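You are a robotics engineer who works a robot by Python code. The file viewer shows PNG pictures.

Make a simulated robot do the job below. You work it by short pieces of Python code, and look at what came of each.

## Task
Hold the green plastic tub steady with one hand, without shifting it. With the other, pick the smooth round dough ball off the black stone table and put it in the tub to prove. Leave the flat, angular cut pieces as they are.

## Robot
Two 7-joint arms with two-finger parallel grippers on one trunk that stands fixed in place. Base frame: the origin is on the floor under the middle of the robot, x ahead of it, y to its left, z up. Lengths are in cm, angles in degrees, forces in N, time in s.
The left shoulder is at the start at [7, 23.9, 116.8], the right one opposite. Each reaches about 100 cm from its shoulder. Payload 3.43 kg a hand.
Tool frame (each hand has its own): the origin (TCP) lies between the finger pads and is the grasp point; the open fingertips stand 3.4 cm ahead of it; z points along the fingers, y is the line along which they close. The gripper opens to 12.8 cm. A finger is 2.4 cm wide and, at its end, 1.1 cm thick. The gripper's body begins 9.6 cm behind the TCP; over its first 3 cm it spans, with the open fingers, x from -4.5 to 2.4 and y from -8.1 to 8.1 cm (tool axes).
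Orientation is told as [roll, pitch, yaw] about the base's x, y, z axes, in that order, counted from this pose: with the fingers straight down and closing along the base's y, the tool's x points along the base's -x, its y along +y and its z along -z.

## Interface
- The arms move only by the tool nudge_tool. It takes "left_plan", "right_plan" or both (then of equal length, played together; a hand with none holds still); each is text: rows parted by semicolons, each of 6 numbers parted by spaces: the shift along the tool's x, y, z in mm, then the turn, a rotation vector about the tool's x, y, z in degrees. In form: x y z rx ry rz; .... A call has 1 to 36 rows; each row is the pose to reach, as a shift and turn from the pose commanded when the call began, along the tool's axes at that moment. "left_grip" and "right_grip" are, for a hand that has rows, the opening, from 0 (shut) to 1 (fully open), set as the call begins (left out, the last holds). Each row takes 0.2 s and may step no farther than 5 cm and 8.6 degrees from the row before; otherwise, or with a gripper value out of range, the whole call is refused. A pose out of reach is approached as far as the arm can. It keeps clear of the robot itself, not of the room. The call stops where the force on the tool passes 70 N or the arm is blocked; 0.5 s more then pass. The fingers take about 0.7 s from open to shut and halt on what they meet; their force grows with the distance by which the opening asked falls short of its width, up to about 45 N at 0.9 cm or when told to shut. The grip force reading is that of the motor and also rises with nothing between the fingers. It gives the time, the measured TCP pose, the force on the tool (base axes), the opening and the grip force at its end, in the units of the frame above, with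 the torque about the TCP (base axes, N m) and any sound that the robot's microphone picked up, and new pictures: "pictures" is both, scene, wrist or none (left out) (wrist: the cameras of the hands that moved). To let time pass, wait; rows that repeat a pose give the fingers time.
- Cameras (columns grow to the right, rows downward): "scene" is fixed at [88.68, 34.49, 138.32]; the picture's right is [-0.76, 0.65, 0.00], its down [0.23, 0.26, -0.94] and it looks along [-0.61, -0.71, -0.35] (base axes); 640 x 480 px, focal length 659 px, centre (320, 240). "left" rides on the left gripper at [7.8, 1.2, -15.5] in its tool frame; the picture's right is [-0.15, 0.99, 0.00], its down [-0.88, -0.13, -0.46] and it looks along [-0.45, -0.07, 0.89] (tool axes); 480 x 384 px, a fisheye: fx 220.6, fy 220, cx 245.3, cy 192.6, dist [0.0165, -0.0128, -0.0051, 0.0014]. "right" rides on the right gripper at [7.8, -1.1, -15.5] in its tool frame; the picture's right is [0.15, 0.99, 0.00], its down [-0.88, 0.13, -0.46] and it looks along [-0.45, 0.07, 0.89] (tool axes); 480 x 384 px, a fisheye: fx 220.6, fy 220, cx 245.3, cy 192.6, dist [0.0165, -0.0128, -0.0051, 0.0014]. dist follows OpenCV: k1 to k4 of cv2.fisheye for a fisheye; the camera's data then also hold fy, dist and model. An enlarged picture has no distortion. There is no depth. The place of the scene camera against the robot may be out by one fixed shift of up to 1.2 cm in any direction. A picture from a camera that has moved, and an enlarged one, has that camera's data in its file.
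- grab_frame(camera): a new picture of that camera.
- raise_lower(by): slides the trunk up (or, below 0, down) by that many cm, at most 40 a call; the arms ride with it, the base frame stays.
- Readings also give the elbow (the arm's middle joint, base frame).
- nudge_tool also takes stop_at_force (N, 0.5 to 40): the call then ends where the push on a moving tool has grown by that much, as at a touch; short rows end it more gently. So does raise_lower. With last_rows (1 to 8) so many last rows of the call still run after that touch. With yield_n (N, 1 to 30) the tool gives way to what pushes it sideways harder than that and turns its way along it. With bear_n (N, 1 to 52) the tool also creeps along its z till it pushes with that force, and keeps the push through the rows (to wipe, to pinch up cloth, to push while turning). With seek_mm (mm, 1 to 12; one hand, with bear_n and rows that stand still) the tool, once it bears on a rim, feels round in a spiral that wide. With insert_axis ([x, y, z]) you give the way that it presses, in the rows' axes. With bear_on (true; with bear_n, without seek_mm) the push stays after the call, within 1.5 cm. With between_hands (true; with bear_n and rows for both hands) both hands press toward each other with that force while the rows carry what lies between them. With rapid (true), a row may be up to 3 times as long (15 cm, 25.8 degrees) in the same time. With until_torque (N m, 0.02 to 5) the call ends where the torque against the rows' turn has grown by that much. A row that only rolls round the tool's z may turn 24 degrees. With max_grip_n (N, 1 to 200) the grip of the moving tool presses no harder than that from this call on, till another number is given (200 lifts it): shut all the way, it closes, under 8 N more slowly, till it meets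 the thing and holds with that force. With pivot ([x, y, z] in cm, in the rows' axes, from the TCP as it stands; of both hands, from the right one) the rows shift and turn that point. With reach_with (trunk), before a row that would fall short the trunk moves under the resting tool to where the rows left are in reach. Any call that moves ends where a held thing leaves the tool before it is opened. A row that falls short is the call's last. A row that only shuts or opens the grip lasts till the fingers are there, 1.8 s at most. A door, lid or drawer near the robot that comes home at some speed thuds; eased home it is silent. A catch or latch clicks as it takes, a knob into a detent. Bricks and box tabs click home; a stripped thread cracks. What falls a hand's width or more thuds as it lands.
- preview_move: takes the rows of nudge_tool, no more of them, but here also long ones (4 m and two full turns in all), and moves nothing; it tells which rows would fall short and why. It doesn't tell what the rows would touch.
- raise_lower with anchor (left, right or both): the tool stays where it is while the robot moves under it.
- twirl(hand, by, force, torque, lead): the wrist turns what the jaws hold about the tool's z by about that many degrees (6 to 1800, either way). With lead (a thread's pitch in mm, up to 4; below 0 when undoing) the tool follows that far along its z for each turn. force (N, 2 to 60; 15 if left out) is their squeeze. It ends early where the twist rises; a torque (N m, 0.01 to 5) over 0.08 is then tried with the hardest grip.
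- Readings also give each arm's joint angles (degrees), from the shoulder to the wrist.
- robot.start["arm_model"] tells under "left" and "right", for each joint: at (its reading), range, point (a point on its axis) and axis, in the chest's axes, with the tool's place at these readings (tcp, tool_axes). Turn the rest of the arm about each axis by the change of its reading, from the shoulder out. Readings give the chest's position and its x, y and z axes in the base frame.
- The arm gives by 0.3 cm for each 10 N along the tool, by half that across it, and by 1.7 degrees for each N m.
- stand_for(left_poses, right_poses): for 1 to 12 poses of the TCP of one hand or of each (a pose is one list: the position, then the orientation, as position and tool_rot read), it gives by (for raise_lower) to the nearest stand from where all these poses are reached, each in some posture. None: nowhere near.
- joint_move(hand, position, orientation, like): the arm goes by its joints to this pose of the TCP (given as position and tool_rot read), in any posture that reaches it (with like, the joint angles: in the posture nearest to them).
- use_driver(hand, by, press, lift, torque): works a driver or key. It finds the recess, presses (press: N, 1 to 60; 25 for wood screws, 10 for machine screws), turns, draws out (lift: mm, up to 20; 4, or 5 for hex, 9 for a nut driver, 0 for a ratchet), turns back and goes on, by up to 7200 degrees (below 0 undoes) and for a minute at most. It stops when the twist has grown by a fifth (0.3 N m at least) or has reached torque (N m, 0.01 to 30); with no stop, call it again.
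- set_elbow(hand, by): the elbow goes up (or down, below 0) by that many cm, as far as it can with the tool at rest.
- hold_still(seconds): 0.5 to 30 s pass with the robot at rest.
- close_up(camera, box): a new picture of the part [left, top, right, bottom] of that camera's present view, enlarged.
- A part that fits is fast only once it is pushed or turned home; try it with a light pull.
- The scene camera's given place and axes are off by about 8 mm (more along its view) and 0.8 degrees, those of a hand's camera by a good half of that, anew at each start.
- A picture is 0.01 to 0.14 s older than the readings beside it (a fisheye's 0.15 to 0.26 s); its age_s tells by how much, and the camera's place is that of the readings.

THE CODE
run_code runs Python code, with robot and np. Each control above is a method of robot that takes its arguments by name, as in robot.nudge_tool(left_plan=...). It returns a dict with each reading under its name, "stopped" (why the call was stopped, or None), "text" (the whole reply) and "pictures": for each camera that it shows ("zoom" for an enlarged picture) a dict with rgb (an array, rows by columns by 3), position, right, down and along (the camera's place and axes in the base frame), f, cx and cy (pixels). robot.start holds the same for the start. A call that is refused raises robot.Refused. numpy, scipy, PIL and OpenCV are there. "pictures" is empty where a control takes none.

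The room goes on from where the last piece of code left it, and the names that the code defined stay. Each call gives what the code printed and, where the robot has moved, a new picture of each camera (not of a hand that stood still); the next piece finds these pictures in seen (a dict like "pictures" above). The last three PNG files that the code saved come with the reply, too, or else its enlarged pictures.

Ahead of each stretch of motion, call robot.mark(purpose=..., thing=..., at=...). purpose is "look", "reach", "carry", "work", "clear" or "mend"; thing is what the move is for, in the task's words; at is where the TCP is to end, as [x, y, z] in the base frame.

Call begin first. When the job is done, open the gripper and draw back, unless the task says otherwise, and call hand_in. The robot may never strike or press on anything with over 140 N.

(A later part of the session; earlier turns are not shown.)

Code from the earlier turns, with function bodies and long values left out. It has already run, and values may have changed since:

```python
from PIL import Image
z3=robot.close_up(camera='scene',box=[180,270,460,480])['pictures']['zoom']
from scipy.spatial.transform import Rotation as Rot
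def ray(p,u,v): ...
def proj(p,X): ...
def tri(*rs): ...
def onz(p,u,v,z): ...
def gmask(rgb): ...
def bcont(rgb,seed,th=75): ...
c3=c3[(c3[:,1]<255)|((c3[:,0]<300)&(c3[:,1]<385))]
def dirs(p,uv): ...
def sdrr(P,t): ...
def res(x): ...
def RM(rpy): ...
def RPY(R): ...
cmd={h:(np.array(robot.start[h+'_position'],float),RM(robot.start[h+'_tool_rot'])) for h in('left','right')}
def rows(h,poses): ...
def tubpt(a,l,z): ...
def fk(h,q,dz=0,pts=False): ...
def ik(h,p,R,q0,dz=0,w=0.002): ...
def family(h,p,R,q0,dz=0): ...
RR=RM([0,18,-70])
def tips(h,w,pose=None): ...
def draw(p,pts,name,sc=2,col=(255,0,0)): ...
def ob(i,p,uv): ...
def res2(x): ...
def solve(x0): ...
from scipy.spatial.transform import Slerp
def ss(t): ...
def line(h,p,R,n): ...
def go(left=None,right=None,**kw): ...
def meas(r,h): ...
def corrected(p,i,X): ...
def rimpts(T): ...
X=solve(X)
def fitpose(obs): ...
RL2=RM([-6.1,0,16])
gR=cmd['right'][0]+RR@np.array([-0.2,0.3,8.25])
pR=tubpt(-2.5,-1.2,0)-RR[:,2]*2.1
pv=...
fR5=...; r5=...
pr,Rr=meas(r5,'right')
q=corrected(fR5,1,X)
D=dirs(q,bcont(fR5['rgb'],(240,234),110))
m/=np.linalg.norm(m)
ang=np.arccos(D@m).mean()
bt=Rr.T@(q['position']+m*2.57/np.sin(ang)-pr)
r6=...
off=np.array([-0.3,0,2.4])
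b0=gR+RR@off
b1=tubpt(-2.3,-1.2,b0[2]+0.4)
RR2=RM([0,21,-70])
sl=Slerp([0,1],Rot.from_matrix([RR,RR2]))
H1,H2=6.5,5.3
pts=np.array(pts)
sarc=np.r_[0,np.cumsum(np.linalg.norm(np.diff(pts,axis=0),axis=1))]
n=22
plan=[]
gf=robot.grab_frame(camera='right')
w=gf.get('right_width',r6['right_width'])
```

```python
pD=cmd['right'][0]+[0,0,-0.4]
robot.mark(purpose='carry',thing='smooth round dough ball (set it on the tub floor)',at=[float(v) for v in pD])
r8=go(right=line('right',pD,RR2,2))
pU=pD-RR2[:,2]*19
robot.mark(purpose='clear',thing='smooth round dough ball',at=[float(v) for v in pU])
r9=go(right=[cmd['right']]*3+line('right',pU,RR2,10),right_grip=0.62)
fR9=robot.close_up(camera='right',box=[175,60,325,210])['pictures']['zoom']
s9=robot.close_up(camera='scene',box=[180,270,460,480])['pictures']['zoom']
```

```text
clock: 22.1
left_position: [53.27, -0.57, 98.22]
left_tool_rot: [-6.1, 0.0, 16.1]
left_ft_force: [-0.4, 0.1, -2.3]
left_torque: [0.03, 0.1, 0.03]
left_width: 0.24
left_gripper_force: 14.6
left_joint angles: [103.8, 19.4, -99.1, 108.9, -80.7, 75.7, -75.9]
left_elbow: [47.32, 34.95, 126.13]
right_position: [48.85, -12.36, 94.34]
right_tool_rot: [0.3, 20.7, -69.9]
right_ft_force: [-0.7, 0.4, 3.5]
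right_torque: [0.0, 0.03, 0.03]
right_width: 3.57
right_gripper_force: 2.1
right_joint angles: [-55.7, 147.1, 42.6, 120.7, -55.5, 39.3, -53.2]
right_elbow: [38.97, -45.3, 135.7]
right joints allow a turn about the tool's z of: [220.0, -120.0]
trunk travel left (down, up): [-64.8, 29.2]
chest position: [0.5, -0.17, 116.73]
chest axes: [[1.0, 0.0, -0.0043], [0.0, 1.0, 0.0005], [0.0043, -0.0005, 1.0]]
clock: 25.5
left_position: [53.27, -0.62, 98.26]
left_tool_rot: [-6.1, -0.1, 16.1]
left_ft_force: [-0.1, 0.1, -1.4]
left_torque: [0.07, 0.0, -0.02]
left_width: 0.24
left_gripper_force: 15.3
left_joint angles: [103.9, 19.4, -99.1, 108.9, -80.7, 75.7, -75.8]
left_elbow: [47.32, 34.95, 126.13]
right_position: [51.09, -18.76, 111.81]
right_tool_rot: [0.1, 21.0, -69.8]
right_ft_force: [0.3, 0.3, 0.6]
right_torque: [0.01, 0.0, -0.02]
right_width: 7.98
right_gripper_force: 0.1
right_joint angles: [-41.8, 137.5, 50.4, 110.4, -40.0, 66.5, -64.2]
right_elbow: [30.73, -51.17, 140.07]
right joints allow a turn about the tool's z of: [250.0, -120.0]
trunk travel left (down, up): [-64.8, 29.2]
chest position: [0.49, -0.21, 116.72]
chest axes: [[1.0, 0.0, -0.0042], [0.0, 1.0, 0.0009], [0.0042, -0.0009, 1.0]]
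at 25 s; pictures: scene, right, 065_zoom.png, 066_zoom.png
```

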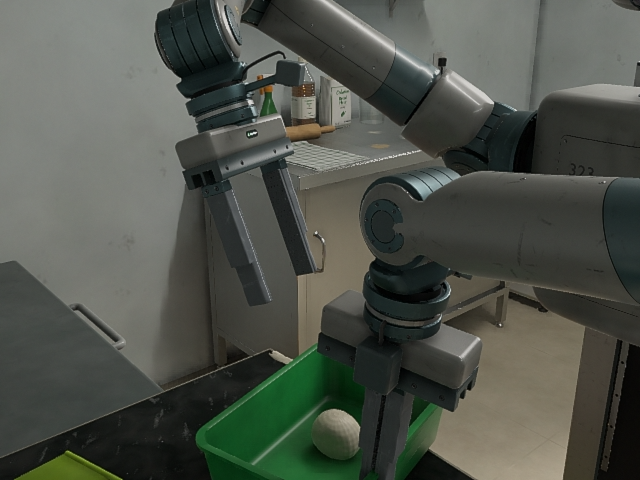

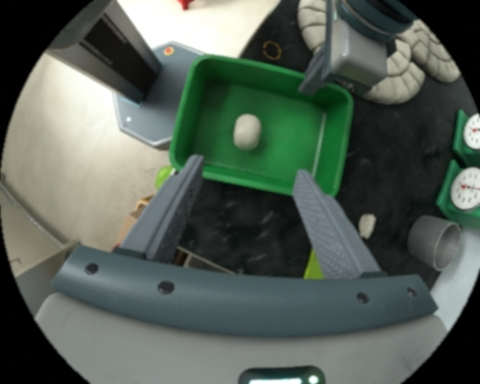

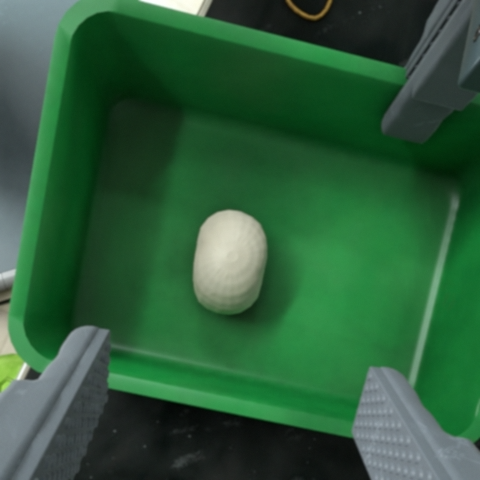

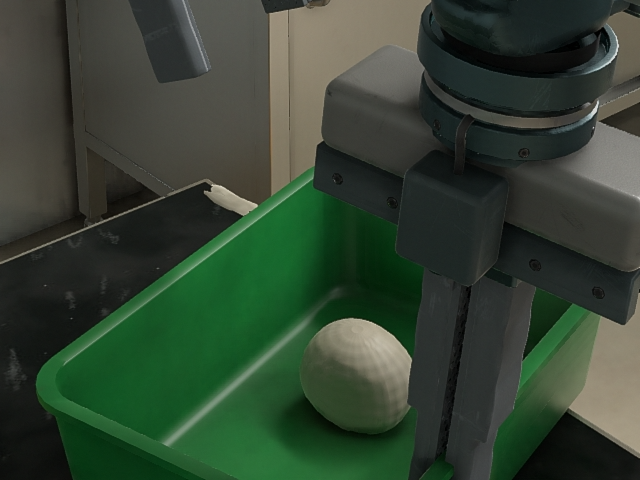

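```python
pLU=cmd['left'][0]-RL2[:,2]*17
robot.mark(purpose='clear',thing='green plastic tub',at=[float(v) for v in pLU])
r10=go(left=[cmd['left']]*3+line('left',pLU,RL2,9),left_grip=0.5)
s10=robot.close_up(camera='scene',box=[180,270,460,480])['pictures']['zoom']
fR10=robot.close_up(camera='right',box=[175,60,325,210])['pictures']['zoom']
Image.fromarray((z3['rgb']//2+s10['rgb']//2)).save('b.png');Image.fromarray(fR10['rgb']).save('a.png')
ce=gmask(s10['rgb']);ce=ce[(ce[:,1]<255)|((ce[:,0]<300)&(ce[:,1]<385))]
fitpose([(2,z3,c3[::5])]);fitpose([(2,s10,ce[::5])])
```

```text
clock: 28.8
left_position: [52.5, 1.16, 115.3]
left_tool_rot: [-6.0, 0.0, 16.1]
left_ft_force: [0.5, 0.8, 0.5]
left_torque: [0.01, -0.01, -0.01]
left_width: 6.38
left_gripper_force: 0.0
left_joint angles: [116.5, 21.2, -90.0, 102.3, -64.9, 87.9, -81.9]
left_elbow: [44.06, 36.54, 135.18]
right_position: [51.07, -18.74, 111.82]
right_tool_rot: [0.1, 20.9, -69.8]
right_ft_force: [-0.3, -1.0, 1.8]
right_torque: [0.01, 0.02, 0.02]
right_width: 7.98
right_gripper_force: 0.0
right_joint angles: [-41.9, 137.6, 50.3, 110.4, -40.1, 66.4, -64.2]
right_elbow: [30.73, -51.17, 140.07]
left joints allow a turn about the tool's z of: [90.0, -300.0]
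trunk travel left (down, up): [-64.8, 29.2]
chest position: [0.46, -0.08, 116.69]
chest axes: [[1.0, 0.0, -0.0039], [0.0, 1.0, 0.0007], [0.0039, -0.0007, 1.0]]
[-0.08  0.01 -0.02 -0.18 -0.25 -0.33] [0.19 0.2  0.15 0.29 0.36 0.38] 0.3961753205612023
[-0.17 -0.06 -0.02 -0.14 -0.49 -0.26] [0.2  0.2  0.15 0.29 0.35 0.37] 0.3410575363904815
at 29 s; pictures: scene, left, b.png, a.png
```

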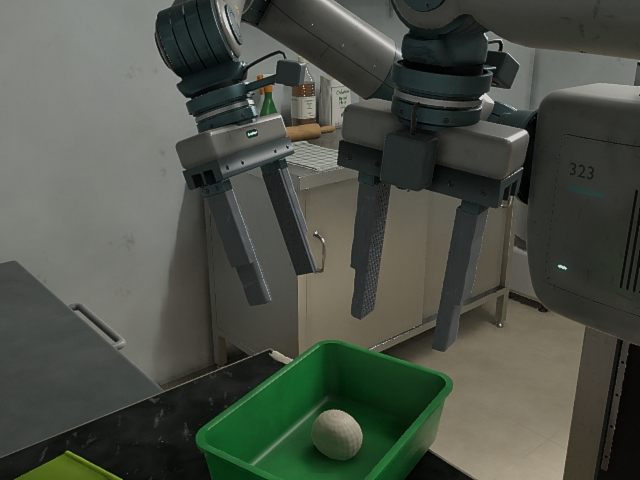

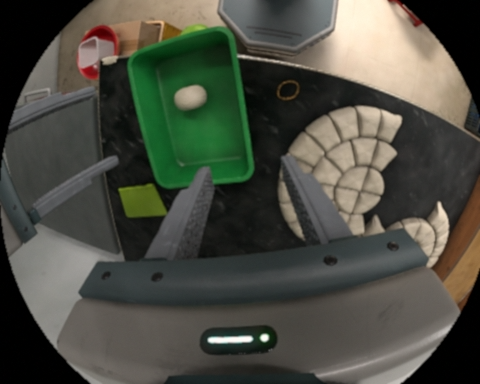

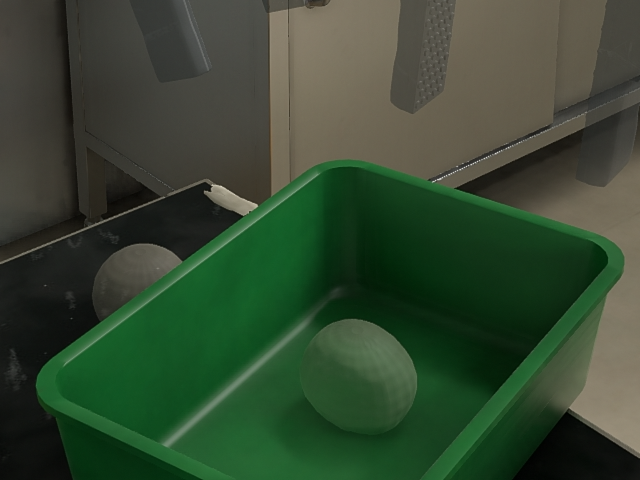

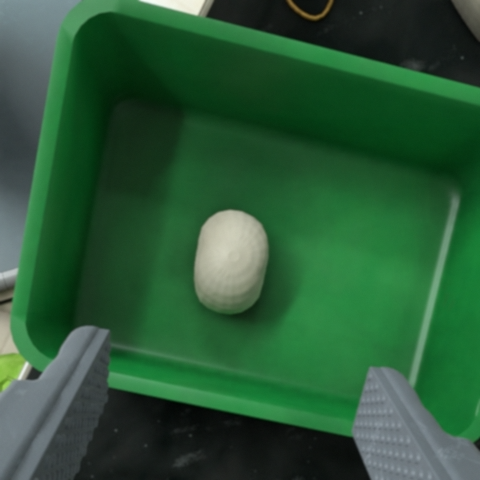

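Request:
hand_in()

```text
Handed in.
```

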